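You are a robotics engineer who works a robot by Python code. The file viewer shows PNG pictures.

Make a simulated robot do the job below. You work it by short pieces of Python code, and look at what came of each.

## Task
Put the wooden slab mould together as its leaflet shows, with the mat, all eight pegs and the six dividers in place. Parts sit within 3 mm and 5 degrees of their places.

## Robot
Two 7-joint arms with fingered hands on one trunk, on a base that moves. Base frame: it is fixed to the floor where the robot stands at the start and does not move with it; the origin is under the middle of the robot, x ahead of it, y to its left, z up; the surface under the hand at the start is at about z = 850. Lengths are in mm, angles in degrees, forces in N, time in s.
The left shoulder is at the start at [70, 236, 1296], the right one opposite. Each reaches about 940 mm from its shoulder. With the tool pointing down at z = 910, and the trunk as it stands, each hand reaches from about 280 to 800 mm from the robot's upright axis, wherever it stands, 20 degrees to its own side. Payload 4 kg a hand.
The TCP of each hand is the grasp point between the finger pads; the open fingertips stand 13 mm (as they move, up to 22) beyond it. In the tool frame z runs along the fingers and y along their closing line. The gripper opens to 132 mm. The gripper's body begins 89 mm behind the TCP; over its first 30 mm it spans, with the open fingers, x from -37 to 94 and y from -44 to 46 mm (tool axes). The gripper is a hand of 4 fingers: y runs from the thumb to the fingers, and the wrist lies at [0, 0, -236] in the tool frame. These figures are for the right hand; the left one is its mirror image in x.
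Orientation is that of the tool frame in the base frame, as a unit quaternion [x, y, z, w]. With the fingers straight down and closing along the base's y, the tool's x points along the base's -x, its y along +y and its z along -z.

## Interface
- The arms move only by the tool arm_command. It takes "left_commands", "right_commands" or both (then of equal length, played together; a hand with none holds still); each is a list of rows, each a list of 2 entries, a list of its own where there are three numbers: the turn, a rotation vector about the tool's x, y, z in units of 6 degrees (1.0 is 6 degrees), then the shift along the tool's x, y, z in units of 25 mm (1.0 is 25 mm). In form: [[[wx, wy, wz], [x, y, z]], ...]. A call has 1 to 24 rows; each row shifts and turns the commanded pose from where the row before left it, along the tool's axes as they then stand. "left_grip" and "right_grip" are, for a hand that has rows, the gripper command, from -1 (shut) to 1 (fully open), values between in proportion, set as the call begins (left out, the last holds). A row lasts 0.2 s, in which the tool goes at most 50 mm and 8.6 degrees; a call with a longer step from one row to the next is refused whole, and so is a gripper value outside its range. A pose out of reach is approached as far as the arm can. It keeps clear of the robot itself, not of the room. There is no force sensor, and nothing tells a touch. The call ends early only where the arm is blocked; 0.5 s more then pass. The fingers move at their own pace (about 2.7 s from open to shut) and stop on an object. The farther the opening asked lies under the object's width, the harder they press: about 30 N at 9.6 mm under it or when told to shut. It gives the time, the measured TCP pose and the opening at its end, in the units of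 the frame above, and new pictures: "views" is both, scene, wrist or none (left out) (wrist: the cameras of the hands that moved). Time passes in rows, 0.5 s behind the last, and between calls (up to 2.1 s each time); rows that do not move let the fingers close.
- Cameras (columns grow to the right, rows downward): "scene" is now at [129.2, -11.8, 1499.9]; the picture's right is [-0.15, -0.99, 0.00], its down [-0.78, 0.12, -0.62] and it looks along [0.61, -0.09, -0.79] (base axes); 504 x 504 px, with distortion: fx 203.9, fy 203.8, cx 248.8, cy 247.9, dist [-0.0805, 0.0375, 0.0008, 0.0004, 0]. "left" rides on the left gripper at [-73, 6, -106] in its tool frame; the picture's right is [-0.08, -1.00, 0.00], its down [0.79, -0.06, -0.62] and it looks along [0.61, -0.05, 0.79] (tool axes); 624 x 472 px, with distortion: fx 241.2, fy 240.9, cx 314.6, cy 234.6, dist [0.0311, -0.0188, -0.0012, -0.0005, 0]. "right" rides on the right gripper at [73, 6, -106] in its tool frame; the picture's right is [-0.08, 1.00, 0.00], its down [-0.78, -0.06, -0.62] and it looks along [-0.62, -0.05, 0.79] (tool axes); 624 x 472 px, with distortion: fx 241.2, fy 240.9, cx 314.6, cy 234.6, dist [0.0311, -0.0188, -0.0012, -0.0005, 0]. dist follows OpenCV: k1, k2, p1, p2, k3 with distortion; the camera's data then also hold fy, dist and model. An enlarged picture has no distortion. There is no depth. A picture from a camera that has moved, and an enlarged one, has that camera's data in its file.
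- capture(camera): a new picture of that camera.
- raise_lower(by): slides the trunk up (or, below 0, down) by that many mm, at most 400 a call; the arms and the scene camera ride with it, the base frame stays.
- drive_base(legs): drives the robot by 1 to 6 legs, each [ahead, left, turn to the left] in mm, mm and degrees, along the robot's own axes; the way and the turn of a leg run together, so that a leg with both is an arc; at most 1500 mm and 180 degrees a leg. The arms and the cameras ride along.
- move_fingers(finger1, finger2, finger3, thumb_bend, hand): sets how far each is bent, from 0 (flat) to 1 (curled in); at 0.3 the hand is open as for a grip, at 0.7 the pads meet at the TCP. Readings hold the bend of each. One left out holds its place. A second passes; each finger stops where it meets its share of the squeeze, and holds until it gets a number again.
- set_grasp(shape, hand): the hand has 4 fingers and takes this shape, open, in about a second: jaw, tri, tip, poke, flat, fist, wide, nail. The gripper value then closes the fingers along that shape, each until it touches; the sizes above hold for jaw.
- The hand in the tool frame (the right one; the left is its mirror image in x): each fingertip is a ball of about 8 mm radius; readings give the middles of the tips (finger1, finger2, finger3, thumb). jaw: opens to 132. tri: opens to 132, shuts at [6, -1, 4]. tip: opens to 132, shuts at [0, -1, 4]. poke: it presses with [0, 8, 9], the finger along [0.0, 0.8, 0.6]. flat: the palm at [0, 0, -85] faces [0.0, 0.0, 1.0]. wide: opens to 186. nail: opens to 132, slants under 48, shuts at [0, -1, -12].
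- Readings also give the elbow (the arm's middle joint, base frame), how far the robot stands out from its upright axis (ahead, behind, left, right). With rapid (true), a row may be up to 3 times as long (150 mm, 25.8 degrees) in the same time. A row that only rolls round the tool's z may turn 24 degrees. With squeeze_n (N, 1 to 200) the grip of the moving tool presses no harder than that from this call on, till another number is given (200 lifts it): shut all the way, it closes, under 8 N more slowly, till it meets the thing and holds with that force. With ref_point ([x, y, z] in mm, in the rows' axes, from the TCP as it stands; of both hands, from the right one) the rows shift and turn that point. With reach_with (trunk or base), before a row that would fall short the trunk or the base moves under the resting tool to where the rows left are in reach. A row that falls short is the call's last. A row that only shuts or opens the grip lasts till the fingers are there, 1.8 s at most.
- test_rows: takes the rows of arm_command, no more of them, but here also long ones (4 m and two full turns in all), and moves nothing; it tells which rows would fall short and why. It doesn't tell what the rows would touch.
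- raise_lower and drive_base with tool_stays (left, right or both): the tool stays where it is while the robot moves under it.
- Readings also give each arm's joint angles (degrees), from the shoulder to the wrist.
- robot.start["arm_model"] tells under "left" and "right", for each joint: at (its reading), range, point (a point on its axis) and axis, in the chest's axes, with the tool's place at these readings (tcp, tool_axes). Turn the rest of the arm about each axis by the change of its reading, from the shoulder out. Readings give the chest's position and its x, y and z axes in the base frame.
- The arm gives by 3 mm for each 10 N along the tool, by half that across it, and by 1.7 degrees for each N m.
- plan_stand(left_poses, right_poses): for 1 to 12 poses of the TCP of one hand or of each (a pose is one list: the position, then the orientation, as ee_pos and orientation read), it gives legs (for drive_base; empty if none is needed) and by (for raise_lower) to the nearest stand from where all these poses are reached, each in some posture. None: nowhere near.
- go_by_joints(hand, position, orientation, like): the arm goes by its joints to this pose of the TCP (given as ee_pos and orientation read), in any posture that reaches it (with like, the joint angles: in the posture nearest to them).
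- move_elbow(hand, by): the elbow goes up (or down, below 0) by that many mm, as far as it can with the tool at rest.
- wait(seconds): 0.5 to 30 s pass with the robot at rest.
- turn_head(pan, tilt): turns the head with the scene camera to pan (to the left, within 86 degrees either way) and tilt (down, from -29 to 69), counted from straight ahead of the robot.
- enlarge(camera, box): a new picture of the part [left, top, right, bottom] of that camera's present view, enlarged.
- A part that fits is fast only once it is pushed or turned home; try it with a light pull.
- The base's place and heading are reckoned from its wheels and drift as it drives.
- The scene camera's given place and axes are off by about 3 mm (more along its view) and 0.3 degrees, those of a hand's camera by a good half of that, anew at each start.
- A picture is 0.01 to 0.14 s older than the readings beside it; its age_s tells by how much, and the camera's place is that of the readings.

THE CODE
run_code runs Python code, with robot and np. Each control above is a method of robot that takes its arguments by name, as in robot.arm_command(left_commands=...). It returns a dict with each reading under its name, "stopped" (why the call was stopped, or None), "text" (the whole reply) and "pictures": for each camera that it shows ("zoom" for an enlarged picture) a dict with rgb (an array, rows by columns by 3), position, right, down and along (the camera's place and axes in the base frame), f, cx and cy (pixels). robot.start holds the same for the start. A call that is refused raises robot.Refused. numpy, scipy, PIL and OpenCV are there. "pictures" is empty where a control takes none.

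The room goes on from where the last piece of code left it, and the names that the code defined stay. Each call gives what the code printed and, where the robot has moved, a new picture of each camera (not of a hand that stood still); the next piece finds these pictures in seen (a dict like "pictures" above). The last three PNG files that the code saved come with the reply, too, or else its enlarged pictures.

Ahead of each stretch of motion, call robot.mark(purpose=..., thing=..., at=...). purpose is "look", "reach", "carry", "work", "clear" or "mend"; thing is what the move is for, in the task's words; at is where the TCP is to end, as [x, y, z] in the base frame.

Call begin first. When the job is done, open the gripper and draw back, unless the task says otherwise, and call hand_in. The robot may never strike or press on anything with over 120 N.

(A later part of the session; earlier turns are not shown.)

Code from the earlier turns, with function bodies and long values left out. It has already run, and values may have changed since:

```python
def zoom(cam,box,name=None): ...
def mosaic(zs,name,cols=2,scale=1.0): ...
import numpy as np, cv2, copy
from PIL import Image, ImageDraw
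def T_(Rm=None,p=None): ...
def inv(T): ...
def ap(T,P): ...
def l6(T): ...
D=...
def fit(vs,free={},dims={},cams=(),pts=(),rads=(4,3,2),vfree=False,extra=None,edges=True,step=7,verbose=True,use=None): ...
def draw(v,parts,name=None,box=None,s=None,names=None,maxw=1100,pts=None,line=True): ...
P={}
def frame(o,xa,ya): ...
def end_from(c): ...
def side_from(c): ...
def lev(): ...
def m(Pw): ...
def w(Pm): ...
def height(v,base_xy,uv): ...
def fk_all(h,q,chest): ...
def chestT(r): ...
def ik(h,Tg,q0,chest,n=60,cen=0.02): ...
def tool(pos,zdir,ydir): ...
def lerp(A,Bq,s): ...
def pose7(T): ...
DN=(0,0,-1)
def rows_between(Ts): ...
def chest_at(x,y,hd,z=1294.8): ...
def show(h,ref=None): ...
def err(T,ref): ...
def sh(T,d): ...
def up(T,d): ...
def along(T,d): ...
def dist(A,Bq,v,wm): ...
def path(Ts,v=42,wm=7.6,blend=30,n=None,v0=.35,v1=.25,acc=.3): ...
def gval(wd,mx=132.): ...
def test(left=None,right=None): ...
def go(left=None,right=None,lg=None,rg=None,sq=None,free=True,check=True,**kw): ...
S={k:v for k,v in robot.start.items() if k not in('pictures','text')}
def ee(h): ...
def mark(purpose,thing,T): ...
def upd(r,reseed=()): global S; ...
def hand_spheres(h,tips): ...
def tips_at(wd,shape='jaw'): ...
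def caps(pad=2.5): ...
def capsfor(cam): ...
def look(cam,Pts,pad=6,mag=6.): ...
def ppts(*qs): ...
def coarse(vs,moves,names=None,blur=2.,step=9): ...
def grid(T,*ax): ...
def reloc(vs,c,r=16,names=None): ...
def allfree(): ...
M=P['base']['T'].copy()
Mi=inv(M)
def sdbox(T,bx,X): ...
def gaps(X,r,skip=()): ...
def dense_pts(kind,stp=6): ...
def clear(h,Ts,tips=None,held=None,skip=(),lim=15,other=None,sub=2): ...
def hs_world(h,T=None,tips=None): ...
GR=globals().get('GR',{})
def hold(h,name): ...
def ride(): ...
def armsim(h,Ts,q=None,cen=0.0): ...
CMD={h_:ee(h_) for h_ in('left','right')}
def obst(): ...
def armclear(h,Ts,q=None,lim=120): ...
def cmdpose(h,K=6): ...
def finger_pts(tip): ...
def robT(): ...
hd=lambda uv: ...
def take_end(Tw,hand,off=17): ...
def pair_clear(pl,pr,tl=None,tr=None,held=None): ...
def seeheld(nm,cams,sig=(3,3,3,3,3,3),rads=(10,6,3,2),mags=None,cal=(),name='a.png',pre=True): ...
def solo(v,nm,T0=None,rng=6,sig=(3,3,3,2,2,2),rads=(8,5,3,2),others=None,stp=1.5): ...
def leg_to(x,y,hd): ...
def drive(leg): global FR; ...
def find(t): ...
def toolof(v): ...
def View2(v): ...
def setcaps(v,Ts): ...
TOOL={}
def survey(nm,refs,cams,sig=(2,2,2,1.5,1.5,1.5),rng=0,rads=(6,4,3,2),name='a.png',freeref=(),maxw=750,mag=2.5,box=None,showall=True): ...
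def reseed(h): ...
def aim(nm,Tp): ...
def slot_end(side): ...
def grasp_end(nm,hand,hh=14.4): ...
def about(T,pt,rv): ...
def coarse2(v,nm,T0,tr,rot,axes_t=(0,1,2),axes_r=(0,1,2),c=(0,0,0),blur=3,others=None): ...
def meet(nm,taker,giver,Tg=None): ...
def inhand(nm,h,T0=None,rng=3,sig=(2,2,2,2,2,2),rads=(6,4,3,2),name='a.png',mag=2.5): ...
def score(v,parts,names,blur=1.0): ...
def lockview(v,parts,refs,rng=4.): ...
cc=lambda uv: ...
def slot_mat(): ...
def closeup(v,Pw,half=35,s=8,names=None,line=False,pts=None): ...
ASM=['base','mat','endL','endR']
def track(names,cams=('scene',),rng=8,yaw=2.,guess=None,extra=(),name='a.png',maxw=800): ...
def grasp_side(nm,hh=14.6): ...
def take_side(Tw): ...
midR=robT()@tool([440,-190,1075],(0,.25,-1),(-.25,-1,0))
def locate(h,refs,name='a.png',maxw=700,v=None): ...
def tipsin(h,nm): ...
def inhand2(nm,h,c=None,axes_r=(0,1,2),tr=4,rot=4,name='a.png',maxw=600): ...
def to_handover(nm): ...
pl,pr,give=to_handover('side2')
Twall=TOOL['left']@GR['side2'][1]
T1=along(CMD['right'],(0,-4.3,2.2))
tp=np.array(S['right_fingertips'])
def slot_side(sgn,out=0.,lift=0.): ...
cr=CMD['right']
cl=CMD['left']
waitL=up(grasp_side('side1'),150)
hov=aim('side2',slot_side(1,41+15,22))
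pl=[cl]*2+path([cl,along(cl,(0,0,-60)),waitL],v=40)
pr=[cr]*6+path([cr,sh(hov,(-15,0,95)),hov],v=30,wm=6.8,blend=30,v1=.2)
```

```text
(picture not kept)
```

```python
pr=[cr]*5+path([cr,sh(hov,(2,0,100)),hov],v=32,wm=7.3,blend=25,v1=.2); print(len(pr)); clear('right',pr,held='side2',lim=25); pair_clear(pl,pr,tips_at(100),None,'side2')
mark('carry','side wall',aim('side2',slot_side(1)))
go(left=pl,right=pr,lg=gval(96),free=False); ride()
vS=look('scene',ppts('side2','base','endL','endR'),pad=10); View2(vS); setcaps(vS,{})
fit([(vS,{**P,'side2':dict(P['side2'],skip=True)})],[],rads=(3,2),vfree=True,use=['base','endL','endR','mat'])
T0=P['side2']['T']; cpt=inv(GR['side2'][1])[:3,3]
for a,b,bl in ((8,4,3),(2,1,1.5)):
    G=coarse([(vS,P)],grid(P['side2']['T']@T_(None,cpt),0,np.linspace(-a,a,9),np.linspace(-a,a,9),np.linspace(-b,b,9),0,0),['side2'],bl,10); P['side2']['T']=G@P['side2']['T']
fit([(vS,P)],[(P['side2'],[2,2,2,2,3,2])],rads=(5,3,2),use=['side2']); print(err(P['side2']['T'],slot_side(1)))
draw(vS,P,'a.png',names=['side2','base','endL','endR'],maxw=1000);
```

```text
24
right gaps: part-tubeB 13.8@14, part-endR 14.3@23, part-base 15.1@23, part-endL 15.2@23, hand-tubeA 18.1@23, part-rack 21.8@23, part-table 22.0@23 of 23
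hand-hand [19, 19, 20, 22, 36, 56, 88, 124, 160, 194, 216, 225, 226, 228, 230, 233, 236, 237, 238, 236, 232, 227, 225, 224]
free hand-part [9, 9, 11, 31, 54, 61, 67, 74, 87, 95, 90, 80, 68, 61, 58, 63, 72, 88, 109, 125, 128, 133, 137, 139]
left M-pos [-42.8 283.6 136.6] w 95.6 q [127, 56, -123, 123, -77, 16, 66] elbow [-224.  501.  502.] | off (M axes) [ 2.68 -2.19 -0.52 -0.32  0.1  -0.04]
right M-pos [100.  -35.8  66.6] w 9.5 q [107, 5, -120, 76, -66, 23, -19] elbow [ -81. -243.  469.] | off (M axes) [-1.48  1.98  2.27 -0.2  -0.01  0.52]
edges 941 median |r| 0.36 px
edges 250 median |r| 0.29 px
  side2 moved [ 3.27  0.34 -0.71  1.6  -2.03  1.47] sd [0.36 0.15 0.44 0.29 0.21 0.24]
[57.48 -3.31 20.51 -1.59 -2.    2.04]
a.png box 38 29 scale 1.582
at 129 s; pictures: scene, right, left, a.png
```

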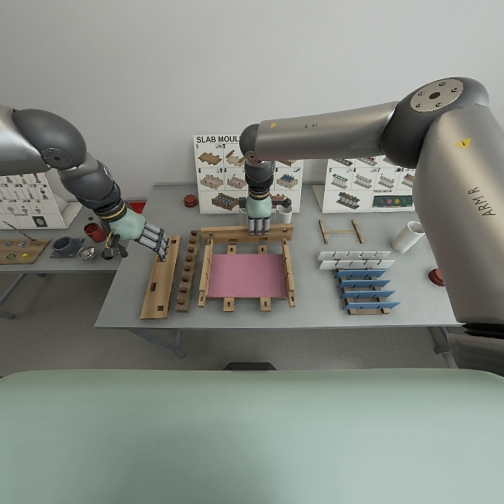

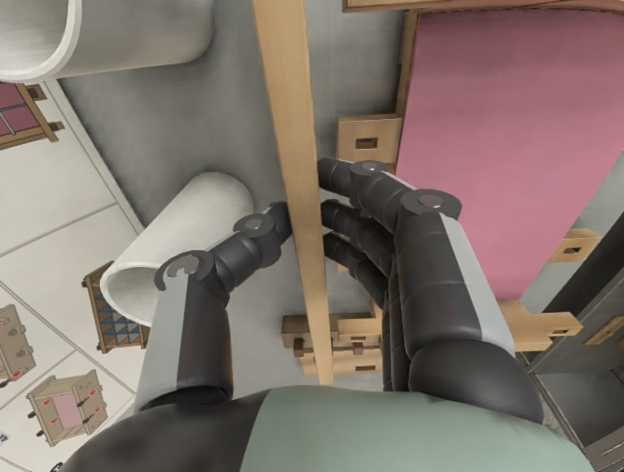

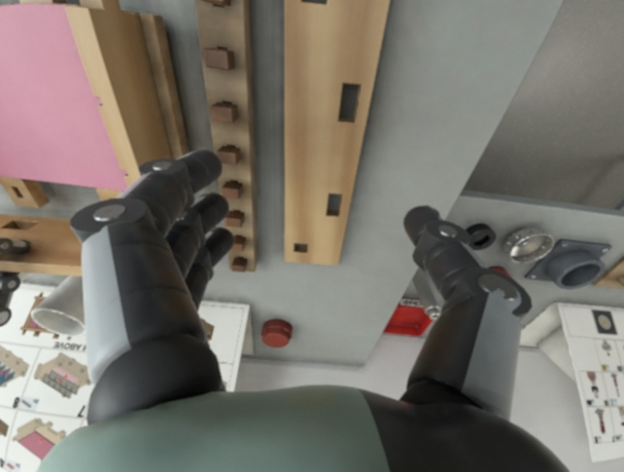

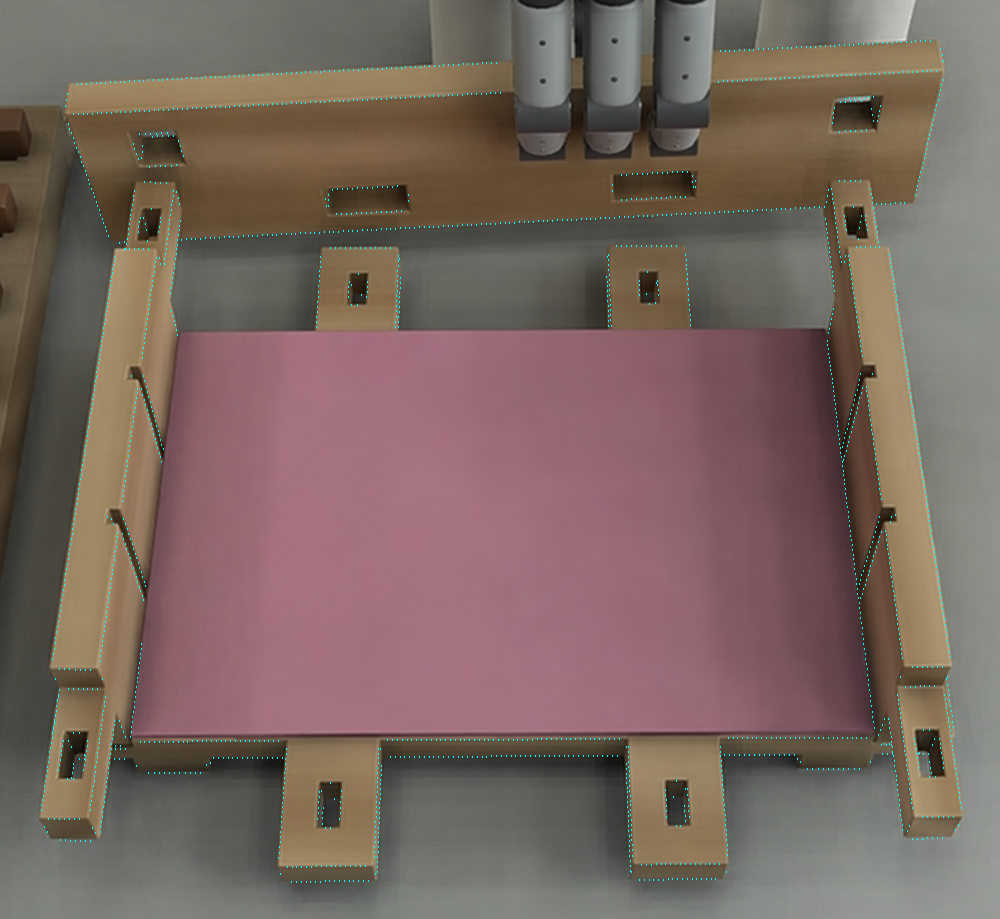

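```python
Tkeep=P['side2']['T'].copy(); P['side2']['skip']=True; vr_=locate('right',['base','endL','endR','mat'],name=None); P['side2'].pop('skip')
GR['side2']=('right',inv(TOOL['right'])@Tkeep)
REF=['base','endL','endR','mat']
vs27=survey('side2',REF,('right','scene','left'),sig=(2,2,2,1,1.5,1),rng=0,rads=(8,5,3,2),maxw=600)
print('off',err(P['side2']['T'],slot_side(1)),'tool - cmd',err(TOOL['right'],CMD['right'])); tipsin('right','side2')
```

```text
edges 962 median |r| 0.58 px
dv [ 0.64 -1.26  1.12 -0.22  0.   -0.  ] tool - cmd [-2.83  1.94  1.77  0.01  0.06  0.42]
edges 3213 median |r| 0.48 px
  side2 moved [-2.04 -0.17  0.57 -0.1   0.84 -0.17] sd [0.12 0.13 0.15 0.1  0.1  0.04]
  dv [('right', [0.24, -0.23, 0.7, 0.01, 0.04, -0.04]), ('scene', [-0.14, 0.06, -0.18, -0.01, -0.0, 0.0]), ('left', [-0.62, -1.12, -0.05, -0.05, 0.03, -0.13])]
off [55.67 -3.72 21.49 -1.94 -1.12  1.93] tool - cmd [-2.51  2.06  2.43 -0.21  0.08  0.48]
tips in side2 [[-12.7, -57.3, 65.0], [-12.8, -34.5, 65.9], [-12.2, -10.8, 65.0], [13.6, -34.8, 66.7]]
at 129 s; pictures: a.png
```

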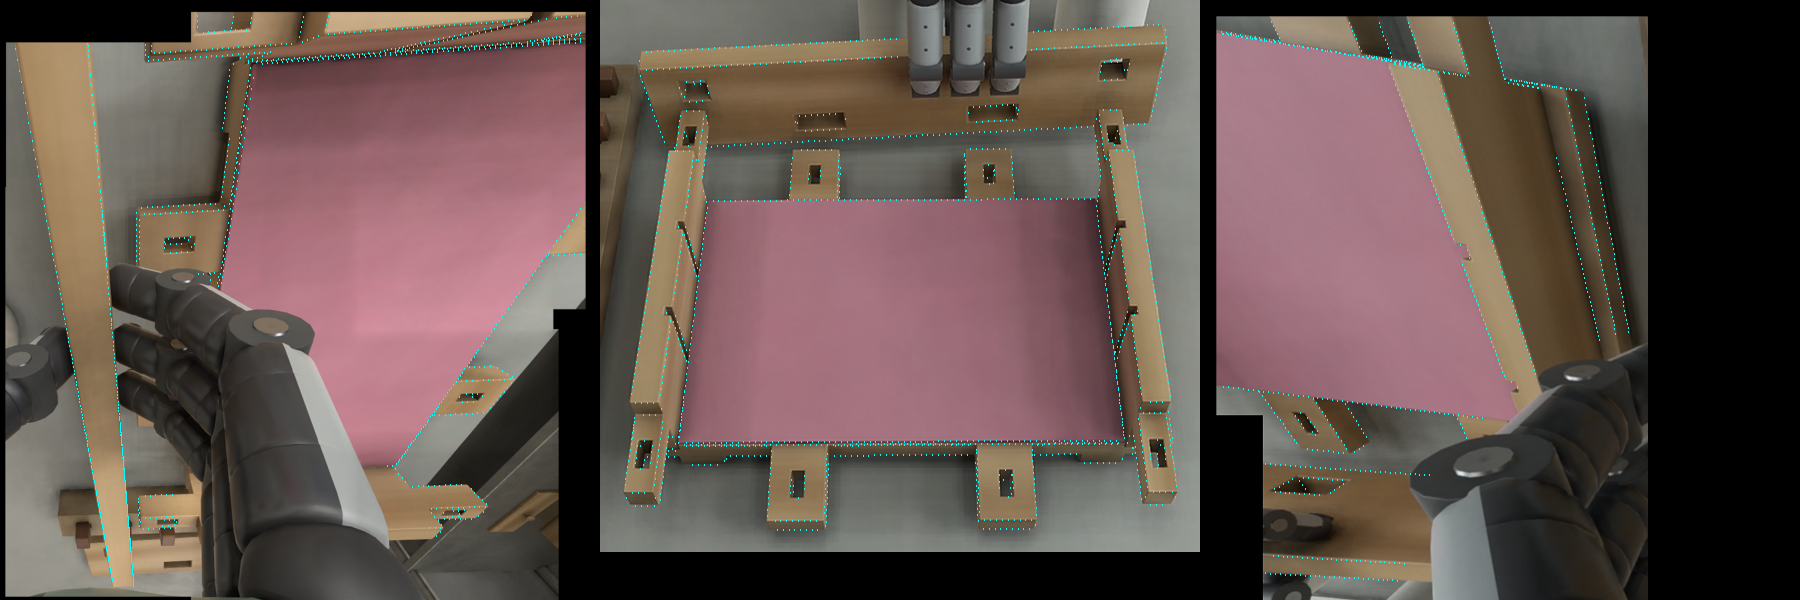

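```python
reseed('right'); hov=aim('side2',slot_side(1,41+4.5,1.0))
go(right=path([CMD['right'],sh(hov,(5,0,8)),hov],v=7,wm=1.2,blend=3,v0=.6,v1=.4),free=False)
def holes_vs_tenons(nm,sgn):
    """tenon tip centres in the wall's frame, less the hole centres: (gap to the wall's inner face, sideways, up)"""
    Ti=inv(P[nm]['T']);o=[]
    for sy,e in ((1,'endR'),(-1,'endL')):
        for tip,hole in ((ap(P['base']['T'],[sgn*D['btx'],sy*D['bty'],-D['bT']/2]),(sy*D['sby'],(D['sb0']+D['sb1'])/2)),(ap(P[e]['T'],[-sy*sgn*D['etx'],0,(D['et0']+D['et1'])/2]),(sy*D['sey'],(D['se0']+D['se1'])/2))):
            q=ap(Ti,tip);o.append([-sgn*q[0]-D['sT']/2,q[1]-hole[0],q[2]-hole[1]])
    print('tenon-hole (gap, y, z): low L %s high L %s low R %s high R %s'%tuple(str(np.round(x,2)) for x in o));return np.array(o)
FREE=[('base',[.5,.5,.01,.01,.01,.3]),('endL',[.7,.7,.2,.7,.1,.4]),('endR',[.7,.7,.2,.7,.1,.4])]
vs28=survey('side2',REF,('right','scene','left'),sig=(2,2,2,1,1.5,1),rng=2,rads=(5,3,2),maxw=600,freeref=FREE)
print('off',err(P['side2']['T'],slot_side(1)),'tool - cmd',err(TOOL['right'],CMD['right'])); holes_vs_tenons('side2',1)
v=vs28[1]; mosaic([closeup(v,ap(P['base']['T'],[122,y_,z_]),half=45,s=4,line=True) for y_,z_ in ((128,30),(55,-5),(-55,-5),(-128,30))],'b.png',cols=4)
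```

```text
right M-pos [ 89.3 -34.4  44.7] w 9.5 q [104, 7, -119, 78, -65, 21, -17] elbow [ -77. -261.  458.] | off (M axes) [ 0.2   0.1  -0.5   0.16 -0.27 -0.33]
edges 2996 median |r| 0.40 px
  side2 moved [-0.92 -0.36  1.12 -0.04  0.4  -0.35] sd [0.08 0.16 0.15 0.07 0.07 0.04]
  base moved [-0.02 -0.26 -0.   -0.   -0.   -0.  ] sd [0.05 0.06 0.01 0.01 0.01 0.03]
  endL moved [ 0.33 -0.02 -0.18  0.25 -0.04  0.13] sd [0.12 0.06 0.15 0.08 0.08 0.04]
  endR moved [-0.03  0.44  0.21  0.23 -0.03  0.04] sd [0.1  0.14 0.09 0.15 0.04 0.04]
  dv [('right', [0.88, 0.29, -0.57, -0.07, 0.12, 0.02]), ('scene', [0.09, -0.07, -0.03, -0.01, -0.0, -0.03]), ('left', [-1.24, -0.63, -0.33, -0.02, 0.08, -0.05])]
off [44.72 -0.1   0.51 -0.02  0.29 -0.6 ] tool - cmd [-0.45 -1.   -0.29  0.19 -0.06 -0.24]
tenon-hole (gap, y, z): low L [ 4.51 -0.29 -0.44] high L [ 4.06 -0.59 -0.8 ] low R [ 3.36 -0.   -0.48] high R [ 2.09  0.62 -1.12]
at 130 s; pictures: scene, right, a.png, b.png
```

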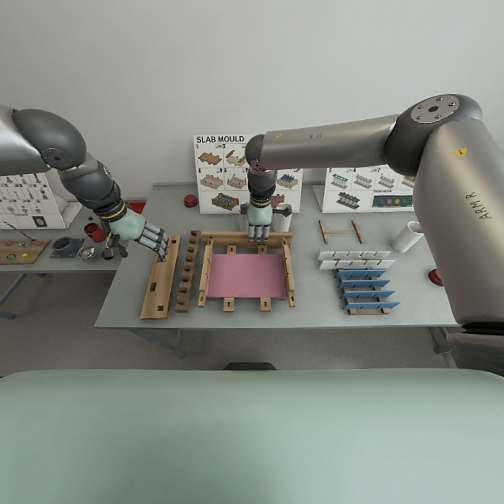

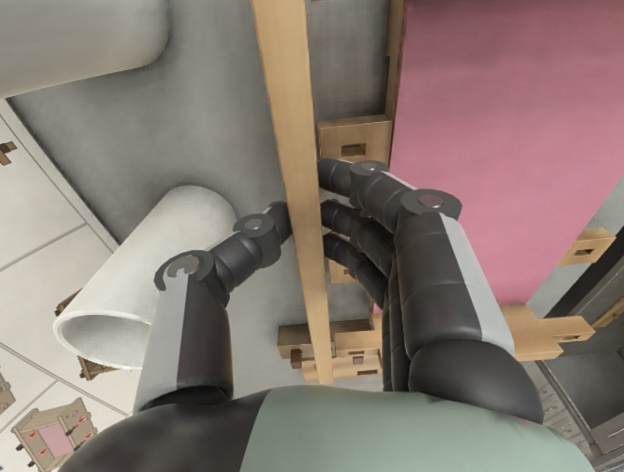

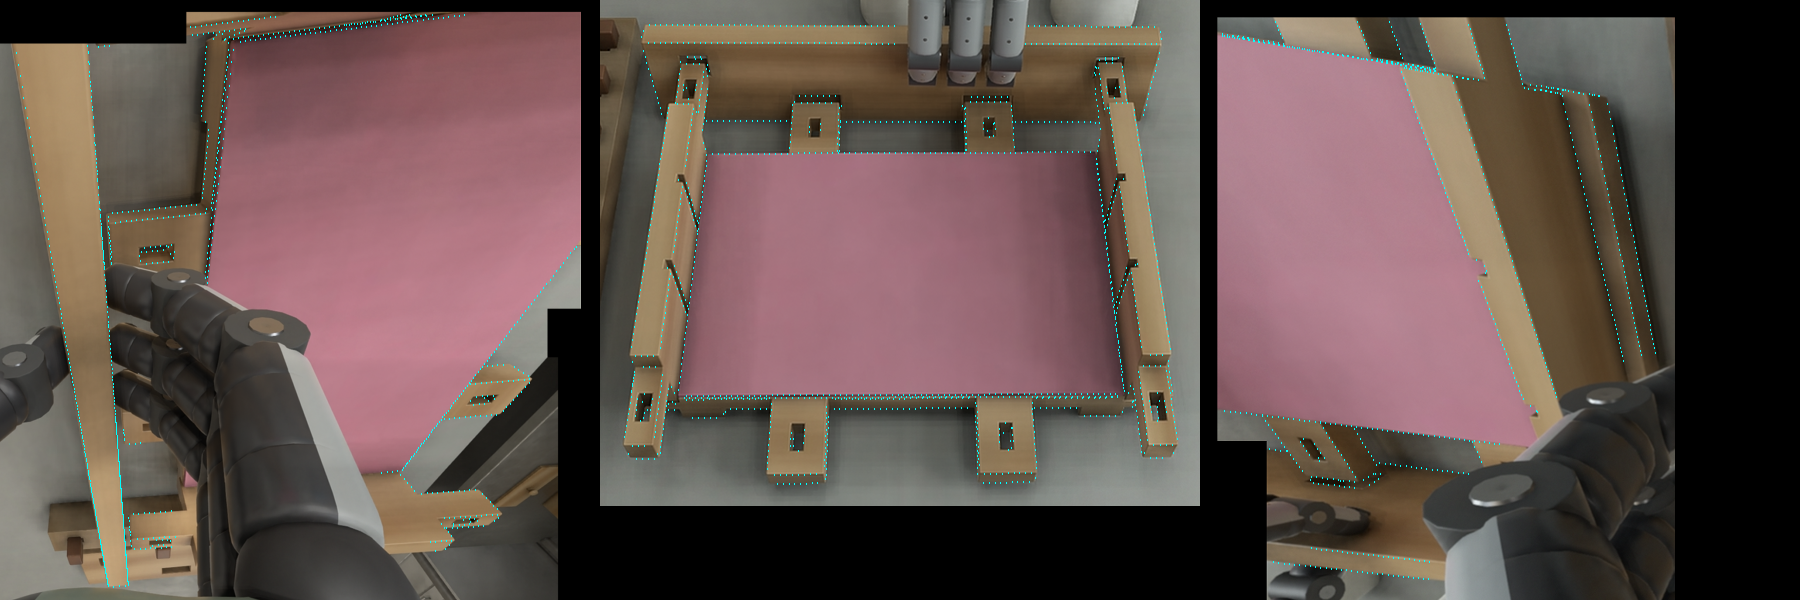

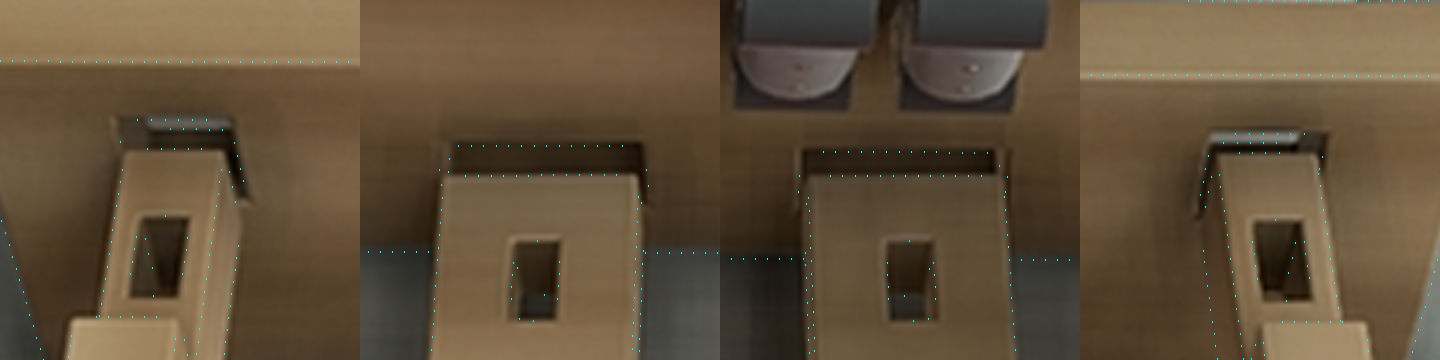

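```python
reseed('right'); a1=aim('side2',slot_side(1,41+2.5,0.0)); a2=aim('side2',slot_side(1,41-6,0.0))
mark('work','side wall',aim('side2',slot_side(1)))
B0={k:P[k]['T'].copy() for k in ASM}
go(right=[a1]+[lerp(a1,a2,u) for u in (.1,.4,.7,1)],free=False)
vs29=survey('side2',REF,('right','scene','left'),sig=(2,2,2,1,1.5,1),rng=2,rads=(5,3,2),maxw=600,freeref=FREE,name=None)
print('off',err(P['side2']['T'],slot_side(1)),'tool - cmd',err(TOOL['right'],CMD['right'])); holes_vs_tenons('side2',1)
v=vs29[1]; mosaic([closeup(v,ap(P['base']['T'],[115,y_,z_]),half=45,s=4,line=True) for y_,z_ in ((128,30),(55,-5),(-55,-5),(-128,30))],'b.png',cols=4)
```

```text
right M-pos [ 80.9 -34.2  43.3] w 9.5 q [104, 8, -118, 81, -64, 19, -16] elbow [ -74. -266.  457.] | off (M axes) [ 1.99  1.33 -1.07  0.06 -0.16  0.2 ]
edges 2961 median |r| 0.38 px
  side2 moved [ 0.08 -0.05  0.55 -0.42 -0.04 -0.12] sd [0.09 0.19 0.19 0.12 0.08 0.04]
  base moved [-0.02  0.31 -0.   -0.   -0.    0.03] sd [0.05 0.06 0.01 0.01 0.01 0.03]
  endL moved [-0.05  0.26 -0.05  0.11 -0.05 -0.24] sd [0.12 0.05 0.15 0.07 0.08 0.04]
  endR moved [ 0.15 -0.25  0.12  0.09 -0.01  0.03] sd [0.11 0.14 0.1  0.15 0.04 0.04]
  dv [('right', [0.28, -1.0, -0.96, -0.11, 0.1, 0.05]), ('scene', [-0.04, -0.05, 0.28, -0.02, -0.03, -0.06]), ('left', [-1.05, -0.65, -0.42, -0.02, 0.11, -0.05])]
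off [36.48  0.23  0.68 -0.27 -0.05  0.09] tool - cmd [ 1.5   0.54  0.45  0.22 -0.12  0.21]
tenon-hole (gap, y, z): low L [-4.51 -0.54 -0.32] high L [-5.99 -1.   -0.29] low R [-4.33 -0.25 -0.83] high R [-4.84 -0.48 -1.72]
at 132 s; pictures: scene, right, b.png
```

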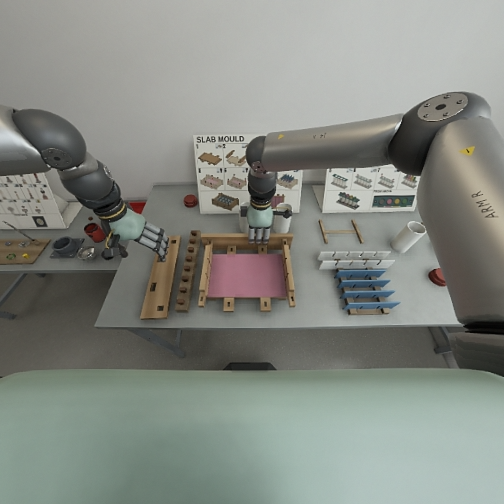

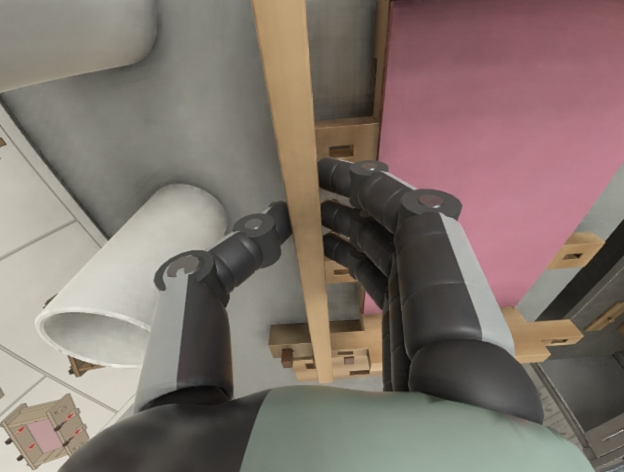

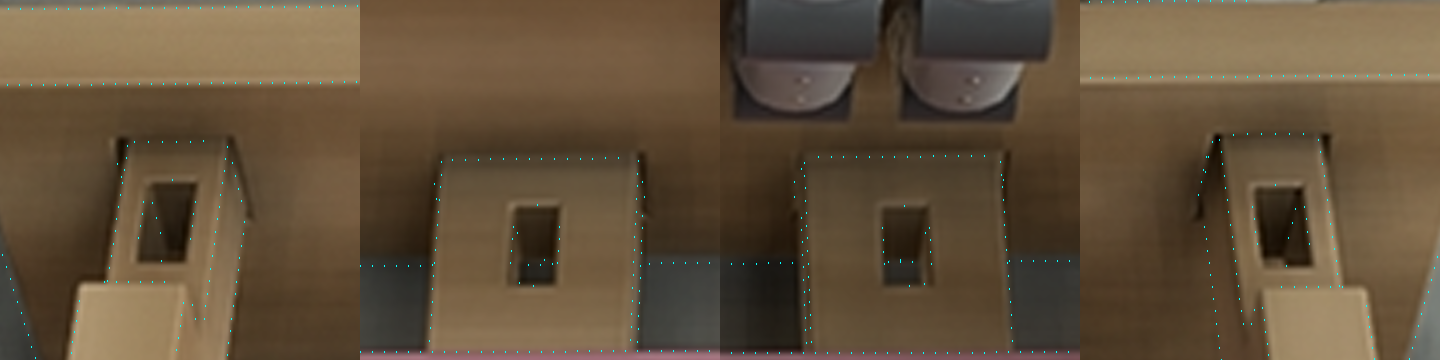

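```python
c=CMD['right']; d=P['base']['T'][:3,:3]@[-35.9,-0.3,-0.3]; T1=c.copy(); T1[:3,3]+=d
go(right=path([c,T1],v=6,v0=.5,v1=.3),free=False)
vs30=survey('side2',REF,('right','scene','left'),sig=(2,2,2,1,1.5,1),rng=2,rads=(5,3,2),maxw=600,freeref=[('base',[1,1,.01,.01,.01,.4]),('endL',[1,.7,.2,.7,.1,.4]),('endR',[1,.7,.2,.7,.1,.4]),('mat',[1,1,.1,.01,.01,.4])])
def status():
    print('base',l6(Mi@P['base']['T']).round(2))
    for k,T in SLOTS().items(): print(' ',k,err(P[k]['T'],T).round(2))
PLACED={'endL':lambda:slot_end(-1),'endR':lambda:slot_end(1),'mat':lambda:P['base']['T']@T_(None,[0,0,D['mT']]),'side2':lambda:slot_side(1)}
def SLOTS(): return {k:f() for k,f in PLACED.items()}
status(); print('tool - cmd',err(TOOL['right'],CMD['right']))
```

```text
right M-pos [ 44.7 -35.   43.6] w 9.5 q [105, 11, -116, 91, -65, 15, -10] elbow [ -80. -288.  460.] | off (M axes) [ 1.63  0.72 -0.48  0.06 -0.16  0.11]
edges 2766 median |r| 0.36 px
  side2 moved [-0.86  0.51  0.16  0.39  0.37 -0.37] sd [0.37 0.41 0.21 0.1  0.09 0.06]
  base moved [ 0.43 -0.13 -0.    0.   -0.   -0.03] sd [0.36 0.34 0.01 0.01 0.01 0.06]
  endL moved [-1.18  0.12  0.09  0.2   0.12 -0.19] sd [0.39 0.34 0.18 0.09 0.07 0.06]
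  endR moved [ 0.62  0.18 -0.04  0.07 -0.01 -0.04] sd [0.38 0.36 0.09 0.17 0.04 0.06]
  mat moved [ 0.28  0.12  0.1   0.    0.   -0.05] sd [0.36 0.34 0.07 0.01 0.01 0.07]
  dv [('right', [0.54, -0.04, -0.37, -0.06, 0.01, 0.04]), ('scene', [-0.05, 0.09, 0.5, 0.03, -0.02, -0.01]), ('left', [-0.72, 0.05, 0.4, 0.07, -0.02, -0.03])]
base [-39.16   0.45  -0.    -0.01  -0.01  -0.17]
  endL [-1.    0.52  0.14  0.43  0.05 -0.23]
  endR [ 0.09  0.34  0.48  0.35  0.06 -0.22]
  mat [-0.1   0.36  0.29  0.01  0.04 -0.06]
  side2 [-0.51 -0.    0.05 -0.18  0.34 -0.27]
tool - cmd [ 1.14  0.18  0.46  0.12 -0.1   0.16]
at 134 s; pictures: scene, right, a.png
```

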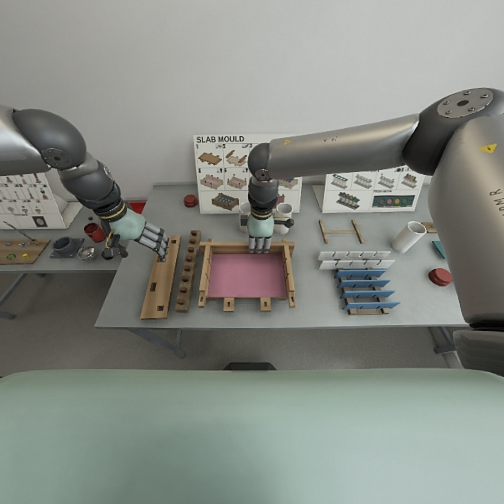

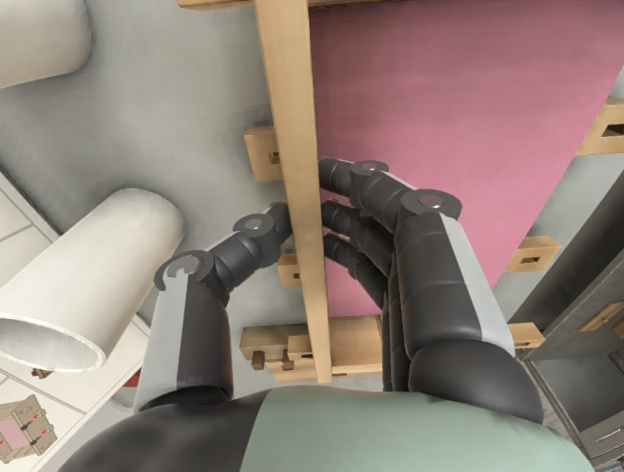

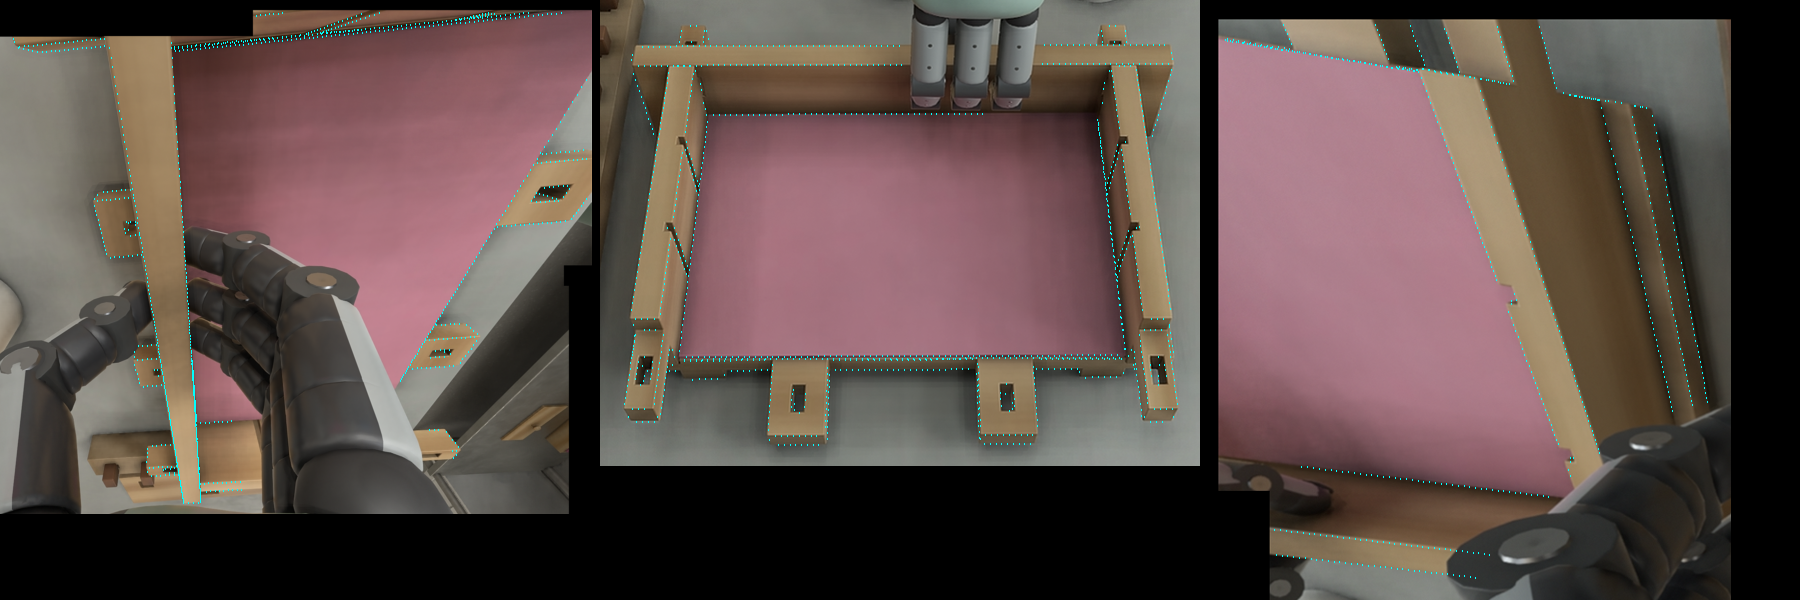

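```python
del GR['side2']; ASM.append('side2')
c=sh(CMD['right'],(1.0,0,0)); TOOL['left']=toolof(vs30[2]); reseed('left')
Gp=grasp_side('side1',15.4)
pr=[c,c,up(c,1)]+path([up(c,1),up(c,70),midR],blend=35); pl=path([CMD['left'],up(Gp,45),up(Gp,20)],v=30,n=12); pl=[CMD['left']]*(len(pr)-len(pl))+pl
clear('right',pr[3:],tips_at(50),lim=30); clear('left',pl+[Gp],tips_at(91),lim=30); armclear('right',pr); pair_clear(pl,pr)
mark('reach','side wall',Gp)
go(left=pl,right=pr,rg=gval(50),lg=gval(91),free=False)
locate('left',['side1','rack','peg3','peg4','peg5'],maxw=600); tipsin('left','side1'); print(S['left_fingertips'])
```

```text
right gaps: hand-side2 16.5@0 of 13
left gaps: hand-rack 0.7@17, hand-table 1.3@17, hand-side1 5.4@17, hand-peg2 8.2@17, hand-peg3 10.7@17, hand-peg1 21.8@17, hand-peg4 27.4@17 of 17
right arm gaps: [] end q [ 131.   53. -118.  125.  -67.   28.  -91.] miss 0.0
hand-hand [199, 199, 199, 201, 204, 220, 241, 263, 281, 302, 319, 335, 353, 373, 385, 392, 396]
left M-pos [-44.6 287.    7.9] w 90.2 q [108, 56, -126, 119, -66, -1, 63] elbow [-196.  499.  434.] | off (M axes) [ 0.87  1.18 -0.02  0.08 -0.31 -0.15]
right M-pos [ -48.5 -195.2  197.5] w 49.5 q [130, 52, -118, 124, -66, 27, -92] elbow [-234. -503.  527.] | off (M axes) [ 0.19 -0.17 -2.3   0.11 -0.05  0.25]
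edges 531 median |r| 0.27 px
dv [-1.34  0.2  -0.52  0.08  0.16 -0.14] tool - cmd [ 0.62 -0.7   0.11  0.11 -0.21  0.11]
a.png box -11 -18 scale 0.657
tips in side1 [[23.1, 46.9, 95.1], [24.0, 24.2, 95.3], [23.8, 1.1, 94.6], [23.0, 25.1, -13.2]]
[[-22.6, 53.4, 5.3], [0.1, 53.7, 4.5], [23.2, 53.0, 4.8], [-0.6, -54.8, 3.6]]
at 140 s; pictures: scene, right, left, a.png
```

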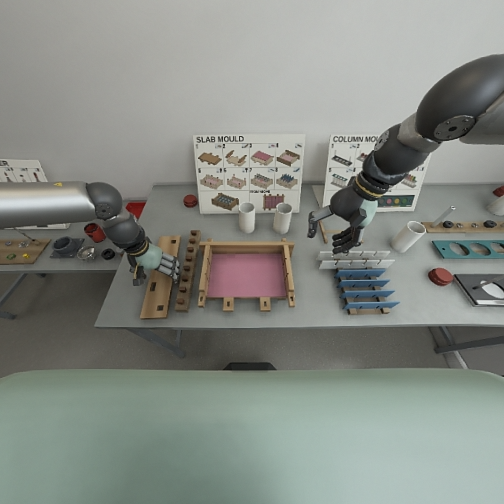

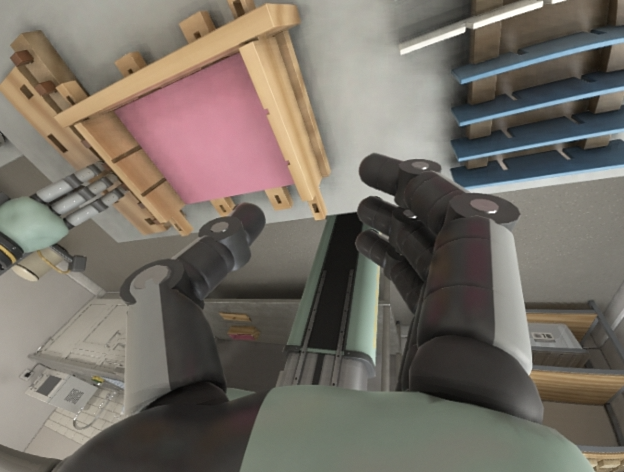

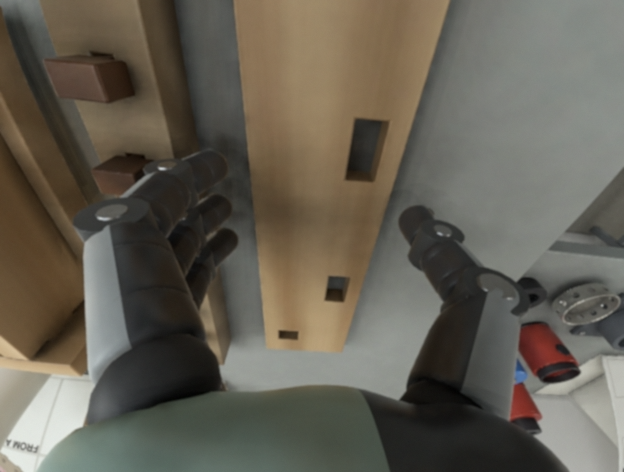

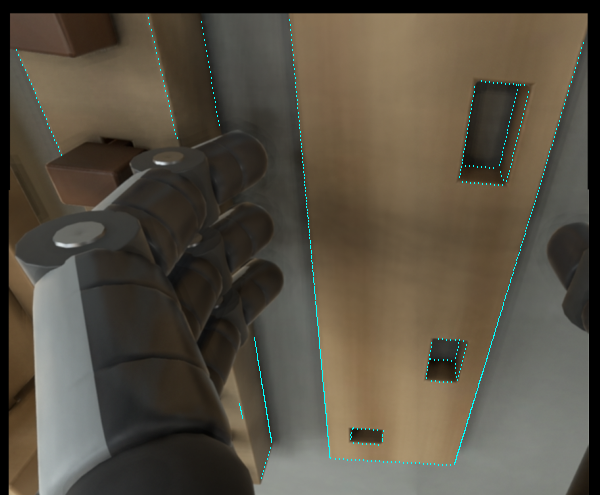

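```python
reseed('left'); Gp=along(grasp_side('side1',14.6),(0,-1.5,0))
tp=np.array(S['left_fingertips']); tp[:3,1]-=1.6; tp[3,1]+=1.6; clear('left',[up(Gp,10),Gp],tp,lim=10)
go(left=path([CMD['left'],up(Gp,15),Gp],v=7,blend=2,v0=.5,v1=.4),lg=gval(87),free=False)
locate('left',['side1','rack'],maxw=500); tipsin('left','side1')
```

```text
left gaps: hand-table 0.8@1, hand-side1 2.8@1, hand-rack 3.4@1 of 1
left M-pos [-45.  289.6 -12.9] w 85.3 q [103, 56, -123, 117, -66, -3, 61] elbow [-198.  499.  418.] | off (M axes) [ 0.58  2.25  0.    0.29 -0.17 -0.03]
edges 548 median |r| 0.26 px
dv [-2.8  -0.06 -0.57  0.01  0.37 -0.14] tool - cmd [-0.4   0.49  1.38  0.57 -0.13  0.3 ]
a.png box 0 -16 scale 0.479
tips in side1 [[4.2, 48.3, 89.9], [3.5, 24.7, 90.0], [3.0, 1.9, 90.1], [3.9, 25.3, -13.7]]
at 141 s; pictures: scene, left, a.png
```

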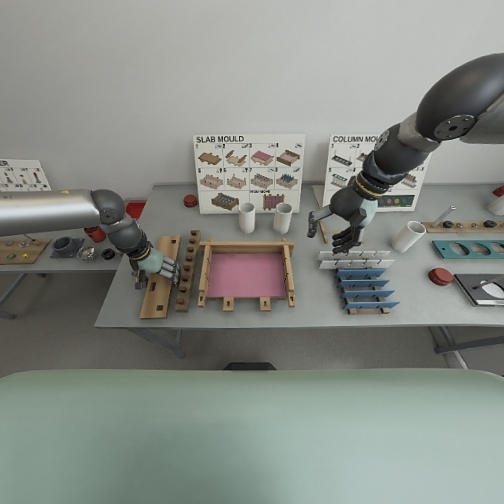

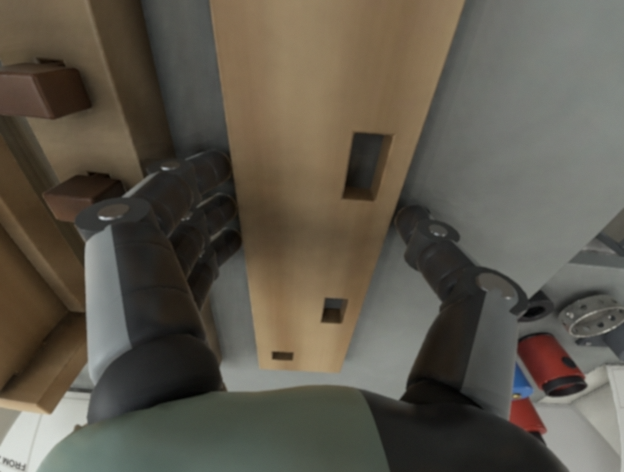

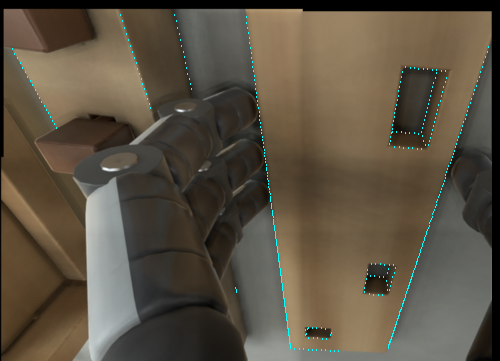

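```python
c=CMD['left']
go(left=[c]*5,lg=-1.0,sq=22,free=False); print(S['left_fingertips'])
assert 70<S['left_gripper_width']<80
GR['side1']=('left',inv(TOOL['left'])@P['side1']['T'])
mark('carry','side wall',give)
go(left=path([c,sh(c,(0,3,45))],v=16,v0=.4,v1=.8),free=False); ride()
inhand2('side1','left',axes_r=(2,),maxw=500)
pl,pr,give=to_handover('side1')
```

```text
left M-pos [-46.3 290.3 -11. ] w 74.0 q [103, 56, -123, 117, -66, -3, 61] elbow [-198.  499.  418.] | off (M axes) [-0.78  3.02  1.9   0.52 -0.14 -0.03]
[[-23.1, 44.1, 4.5], [0.0, 44.4, 4.8], [23.3, 44.6, 5.3], [-0.4, -48.5, 4.1]]
left M-pos [-45.7 292.7  31.2] w 73.7 q [108, 58, -120, 120, -72, 1, 62] elbow [-208.  509.  430.] | off (M axes) [-0.12  2.4  -0.9   0.07 -0.2  -0.03]
slip (tool axes, about the TCP) [-0.77 -2.22 -0.8   0.78 -0.99  0.44]
tips in side1 [[3.3, 47.0, 85.5], [3.5, 23.9, 85.5], [3.5, 0.6, 85.4], [1.8, 25.1, -5.6]]
a.png box 43 -18 scale 0.634
hand-hand [385, 372, 356, 335, 309, 273, 233, 189, 145, 101, 66, 40, 19, 15, 14, 14]
free hand-part [427, 411, 393, 368, 336, 299, 257, 211, 164, 120, 86, 58, 32, 19, 18, 18]
left gaps: hand-peg2 35.4@0, hand-peg3 36.4@0, part-peg0 41.0@0, hand-peg1 42.1@0, hand-rack 42.1@0, part-peg1 42.6@0, part-peg2 43.5@0, part-peg3 44.4@0, part-rack 44.9@0, part-peg4 45.5@0, hand-peg4 46.4@0, part-peg5 46.6@0, part-peg6 47.7@0, part-peg7 48.8@0 of 12
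right gaps: all > 50 of 15
left arm gaps: [] end q [ 102.   53. -102.  128.  -39.   14.   82.] miss 0.0
right arm gaps: [] end q [ 110.   47. -112.  118.  -31.   21.  -98.] miss 0.0
at 144 s; pictures: scene, left, a.png
```

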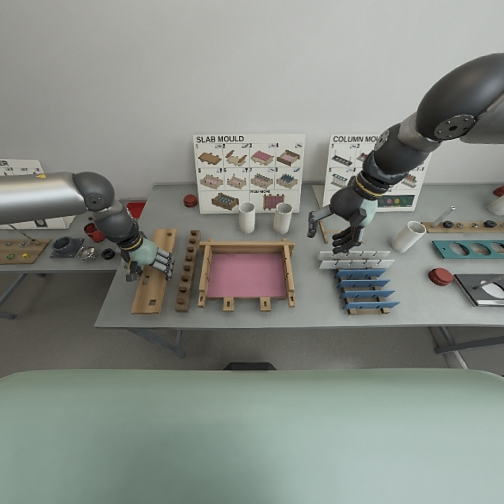

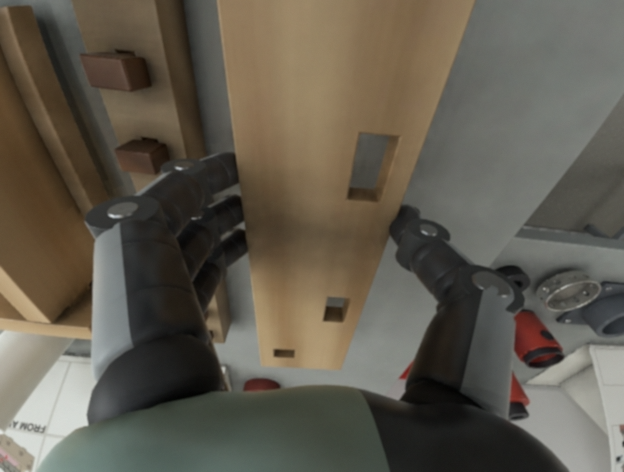

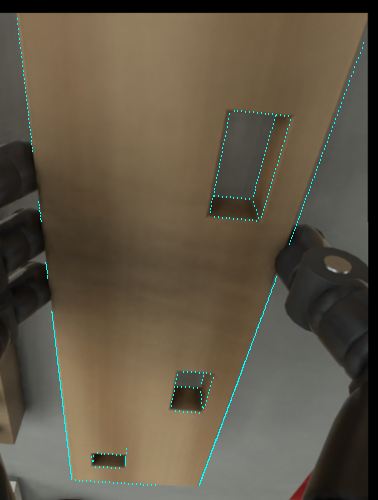

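```python
go(left=pl,right=pr,free=False); ride(); meet('side1','right','left')
print('taker by the giver camera',ap(inv(TOOL['left']@GR['side1'][1])@TOOL['right'],S['right_fingertips']).round(1).tolist())
```

```text
left M-pos [-60.4  12.9 172. ] w 73.7 q [106, 53, -107, 129, -36, 14, 82] elbow [-181.  486.  441.] | off (M axes) [-1.99  2.94 -2.8   0.11  0.05 -0.1 ]
right M-pos [ -1.7 -16.3 185.8] w 49.5 q [109, 48, -111, 118, -32, 20, -98] elbow [-174. -478.  458.] | off (M axes) [-0.24  1.71 -2.61  0.09 -0.09 -0.21]
edges 455 median |r| 0.58 px
  side1 moved [ 0.41  0.25  0.24  0.2   0.03 -0.13] sd [0.15 0.09 0.05 0.04 0.19 0.05]
edges 478 median |r| 0.77 px
  side1 moved [-0.24  1.2  -1.78  0.45  0.25  0.11] sd [0.07 0.52 0.81 0.42 0.08 0.02]
giver tips [[4.5, 48.2, 85.5], [4.8, 24.3, 84.5], [5.0, 1.8, 85.6], [3.2, 25.9, -5.6]]
taker tips [[-35.0, -64.1, 69.8], [-36.4, -42.4, 69.1], [-35.3, -18.8, 67.9], [31.6, -40.5, 70.5]] cams differ [ 2.2  6.  -4.2  0.5  0.3  0.1]
taker by the giver camera [[-32.4, -58.7, 65.3], [-33.9, -37.0, 64.7], [-32.8, -13.4, 63.7], [34.1, -35.0, 65.9]]
at 148 s; pictures: scene, right, left, a.png
```

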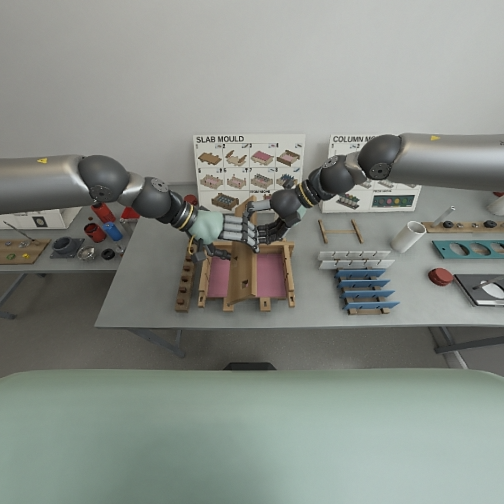

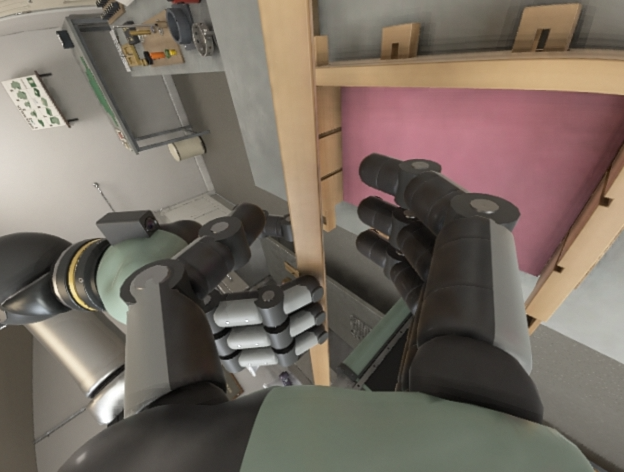

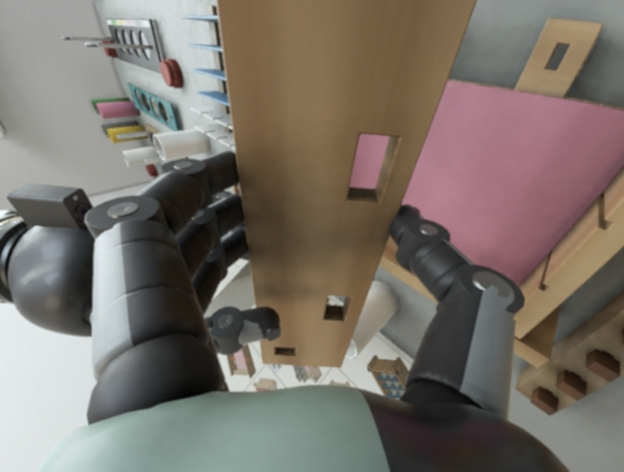

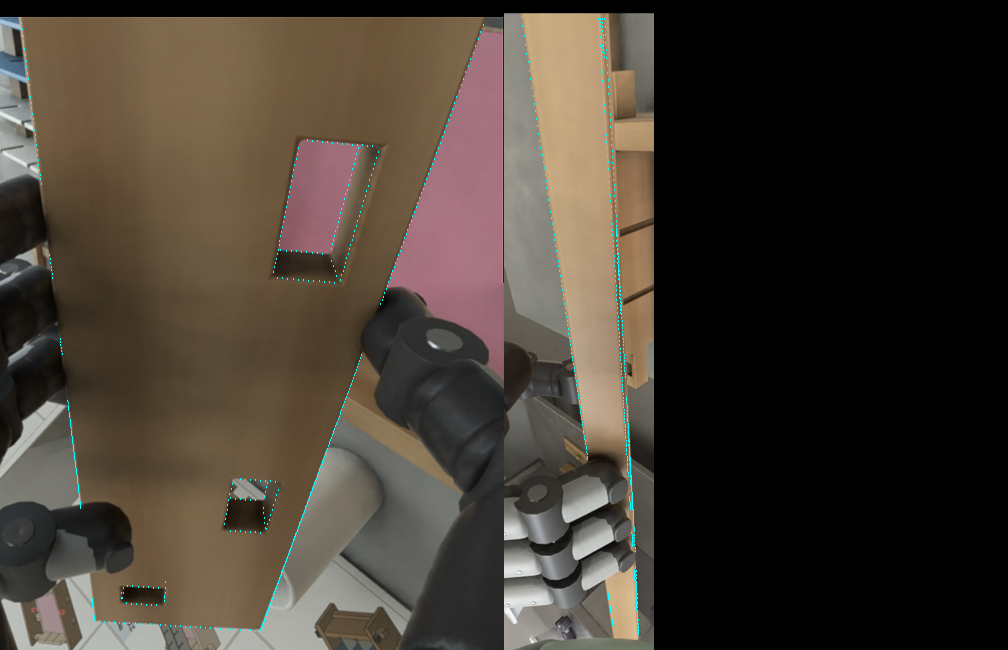

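```python
Twall=TOOL['left']@GR['side1'][1]
T1=along(CMD['right'],(0,-2.0,1.0))
mark('reach','side wall',T1)
go(right=[T1]*10,rg=-1.0,sq=30,free=False); tp=np.array(S['right_fingertips']); sep=tp[:3,1].mean()-tp[3,1]; print(tp,sep)
assert 23<sep<28.5
P['side1']['T']=Twall; GR['side1']=('right',inv(along(TOOL['right'],(0,-2,1)))@Twall); print(l6(inv(take_side(np.eye(4))@GR['side1'][1])))
CMD['right']=ee('right'); CMD['left']=ee('left'); cr=CMD['right']; cl=CMD['left']
waitL=M@tool([40,245,150],DN,(0,1,0)); hov=aim('side1',slot_side(-1,41+15,22))
pl=[cl]*2+path([cl,along(cl,(0,0,-60)),M@tool([-20,270,210],(0,-.2,-1),(-1,-.1,0)),waitL],v=40,wm=8.2,blend=[25,60]); pr=[cr]*6+path([cr,sh(hov,(0,0,105)),hov],v=32,wm=7.0,blend=25,v1=.2)
pair_clear(pl,pr,tips_at(96),None,'side1'); clear('right',pr,held='side1',lim=30); clear('left',pl,skip=('side1',),lim=60); armclear('left',pl); armclear('right',pr); print(test(left=pl,right=pr),len(pr),len(pl))
Image.new('RGB',(8,8)).save('n.png')
```

```text
right M-pos [ -0.8 -15.5 185.9] w 10.2 q [109, 47, -111, 118, -32, 20, -98] elbow [-177. -481.  461.] | off (M axes) [ 0.58  0.38 -3.26  0.09 -0.07  0.04]
[[ 22.8  10.2   4.4]
 [ -0.8  10.9   5. ]
 [-23.4  11.1   4.3]
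 [ -0.3 -15.7   2.9]] 26.433333333333334
[ 2.16 -3.53 -1.04 -0.25  0.12  0.6 ]
hand-hand [17, 17, 17, 19, 35, 48, 60, 72, 87, 104, 123, 145, 168, 194, 218, 237, 251, 256, 254, 252, 248, 249, 255, 254, 255, 255, 250, 247, 246]
free hand-part [7, 7, 11, 32, 58, 67, 77, 86, 96, 106, 118, 129, 140, 150, 156, 157, 156, 155, 156, 158, 162, 171, 186, 201, 215, 225, 223, 220, 219]
right gaps: part-endL 14.0@22, part-endR 15.1@22, part-base 15.1@24, part-table 21.9@25, part-rack 26.8@24 of 25
left gaps: all > 60 of 28
left arm gaps: [] end q [ 124.   40. -125.  105.  -73.   22. -120.] miss 0.0
right arm gaps: [] end q [ 114.    9. -113.  134.  -60.    5.   31.] miss 0.0
True 26 29
at 150 s; pictures: scene, right, n.png
```

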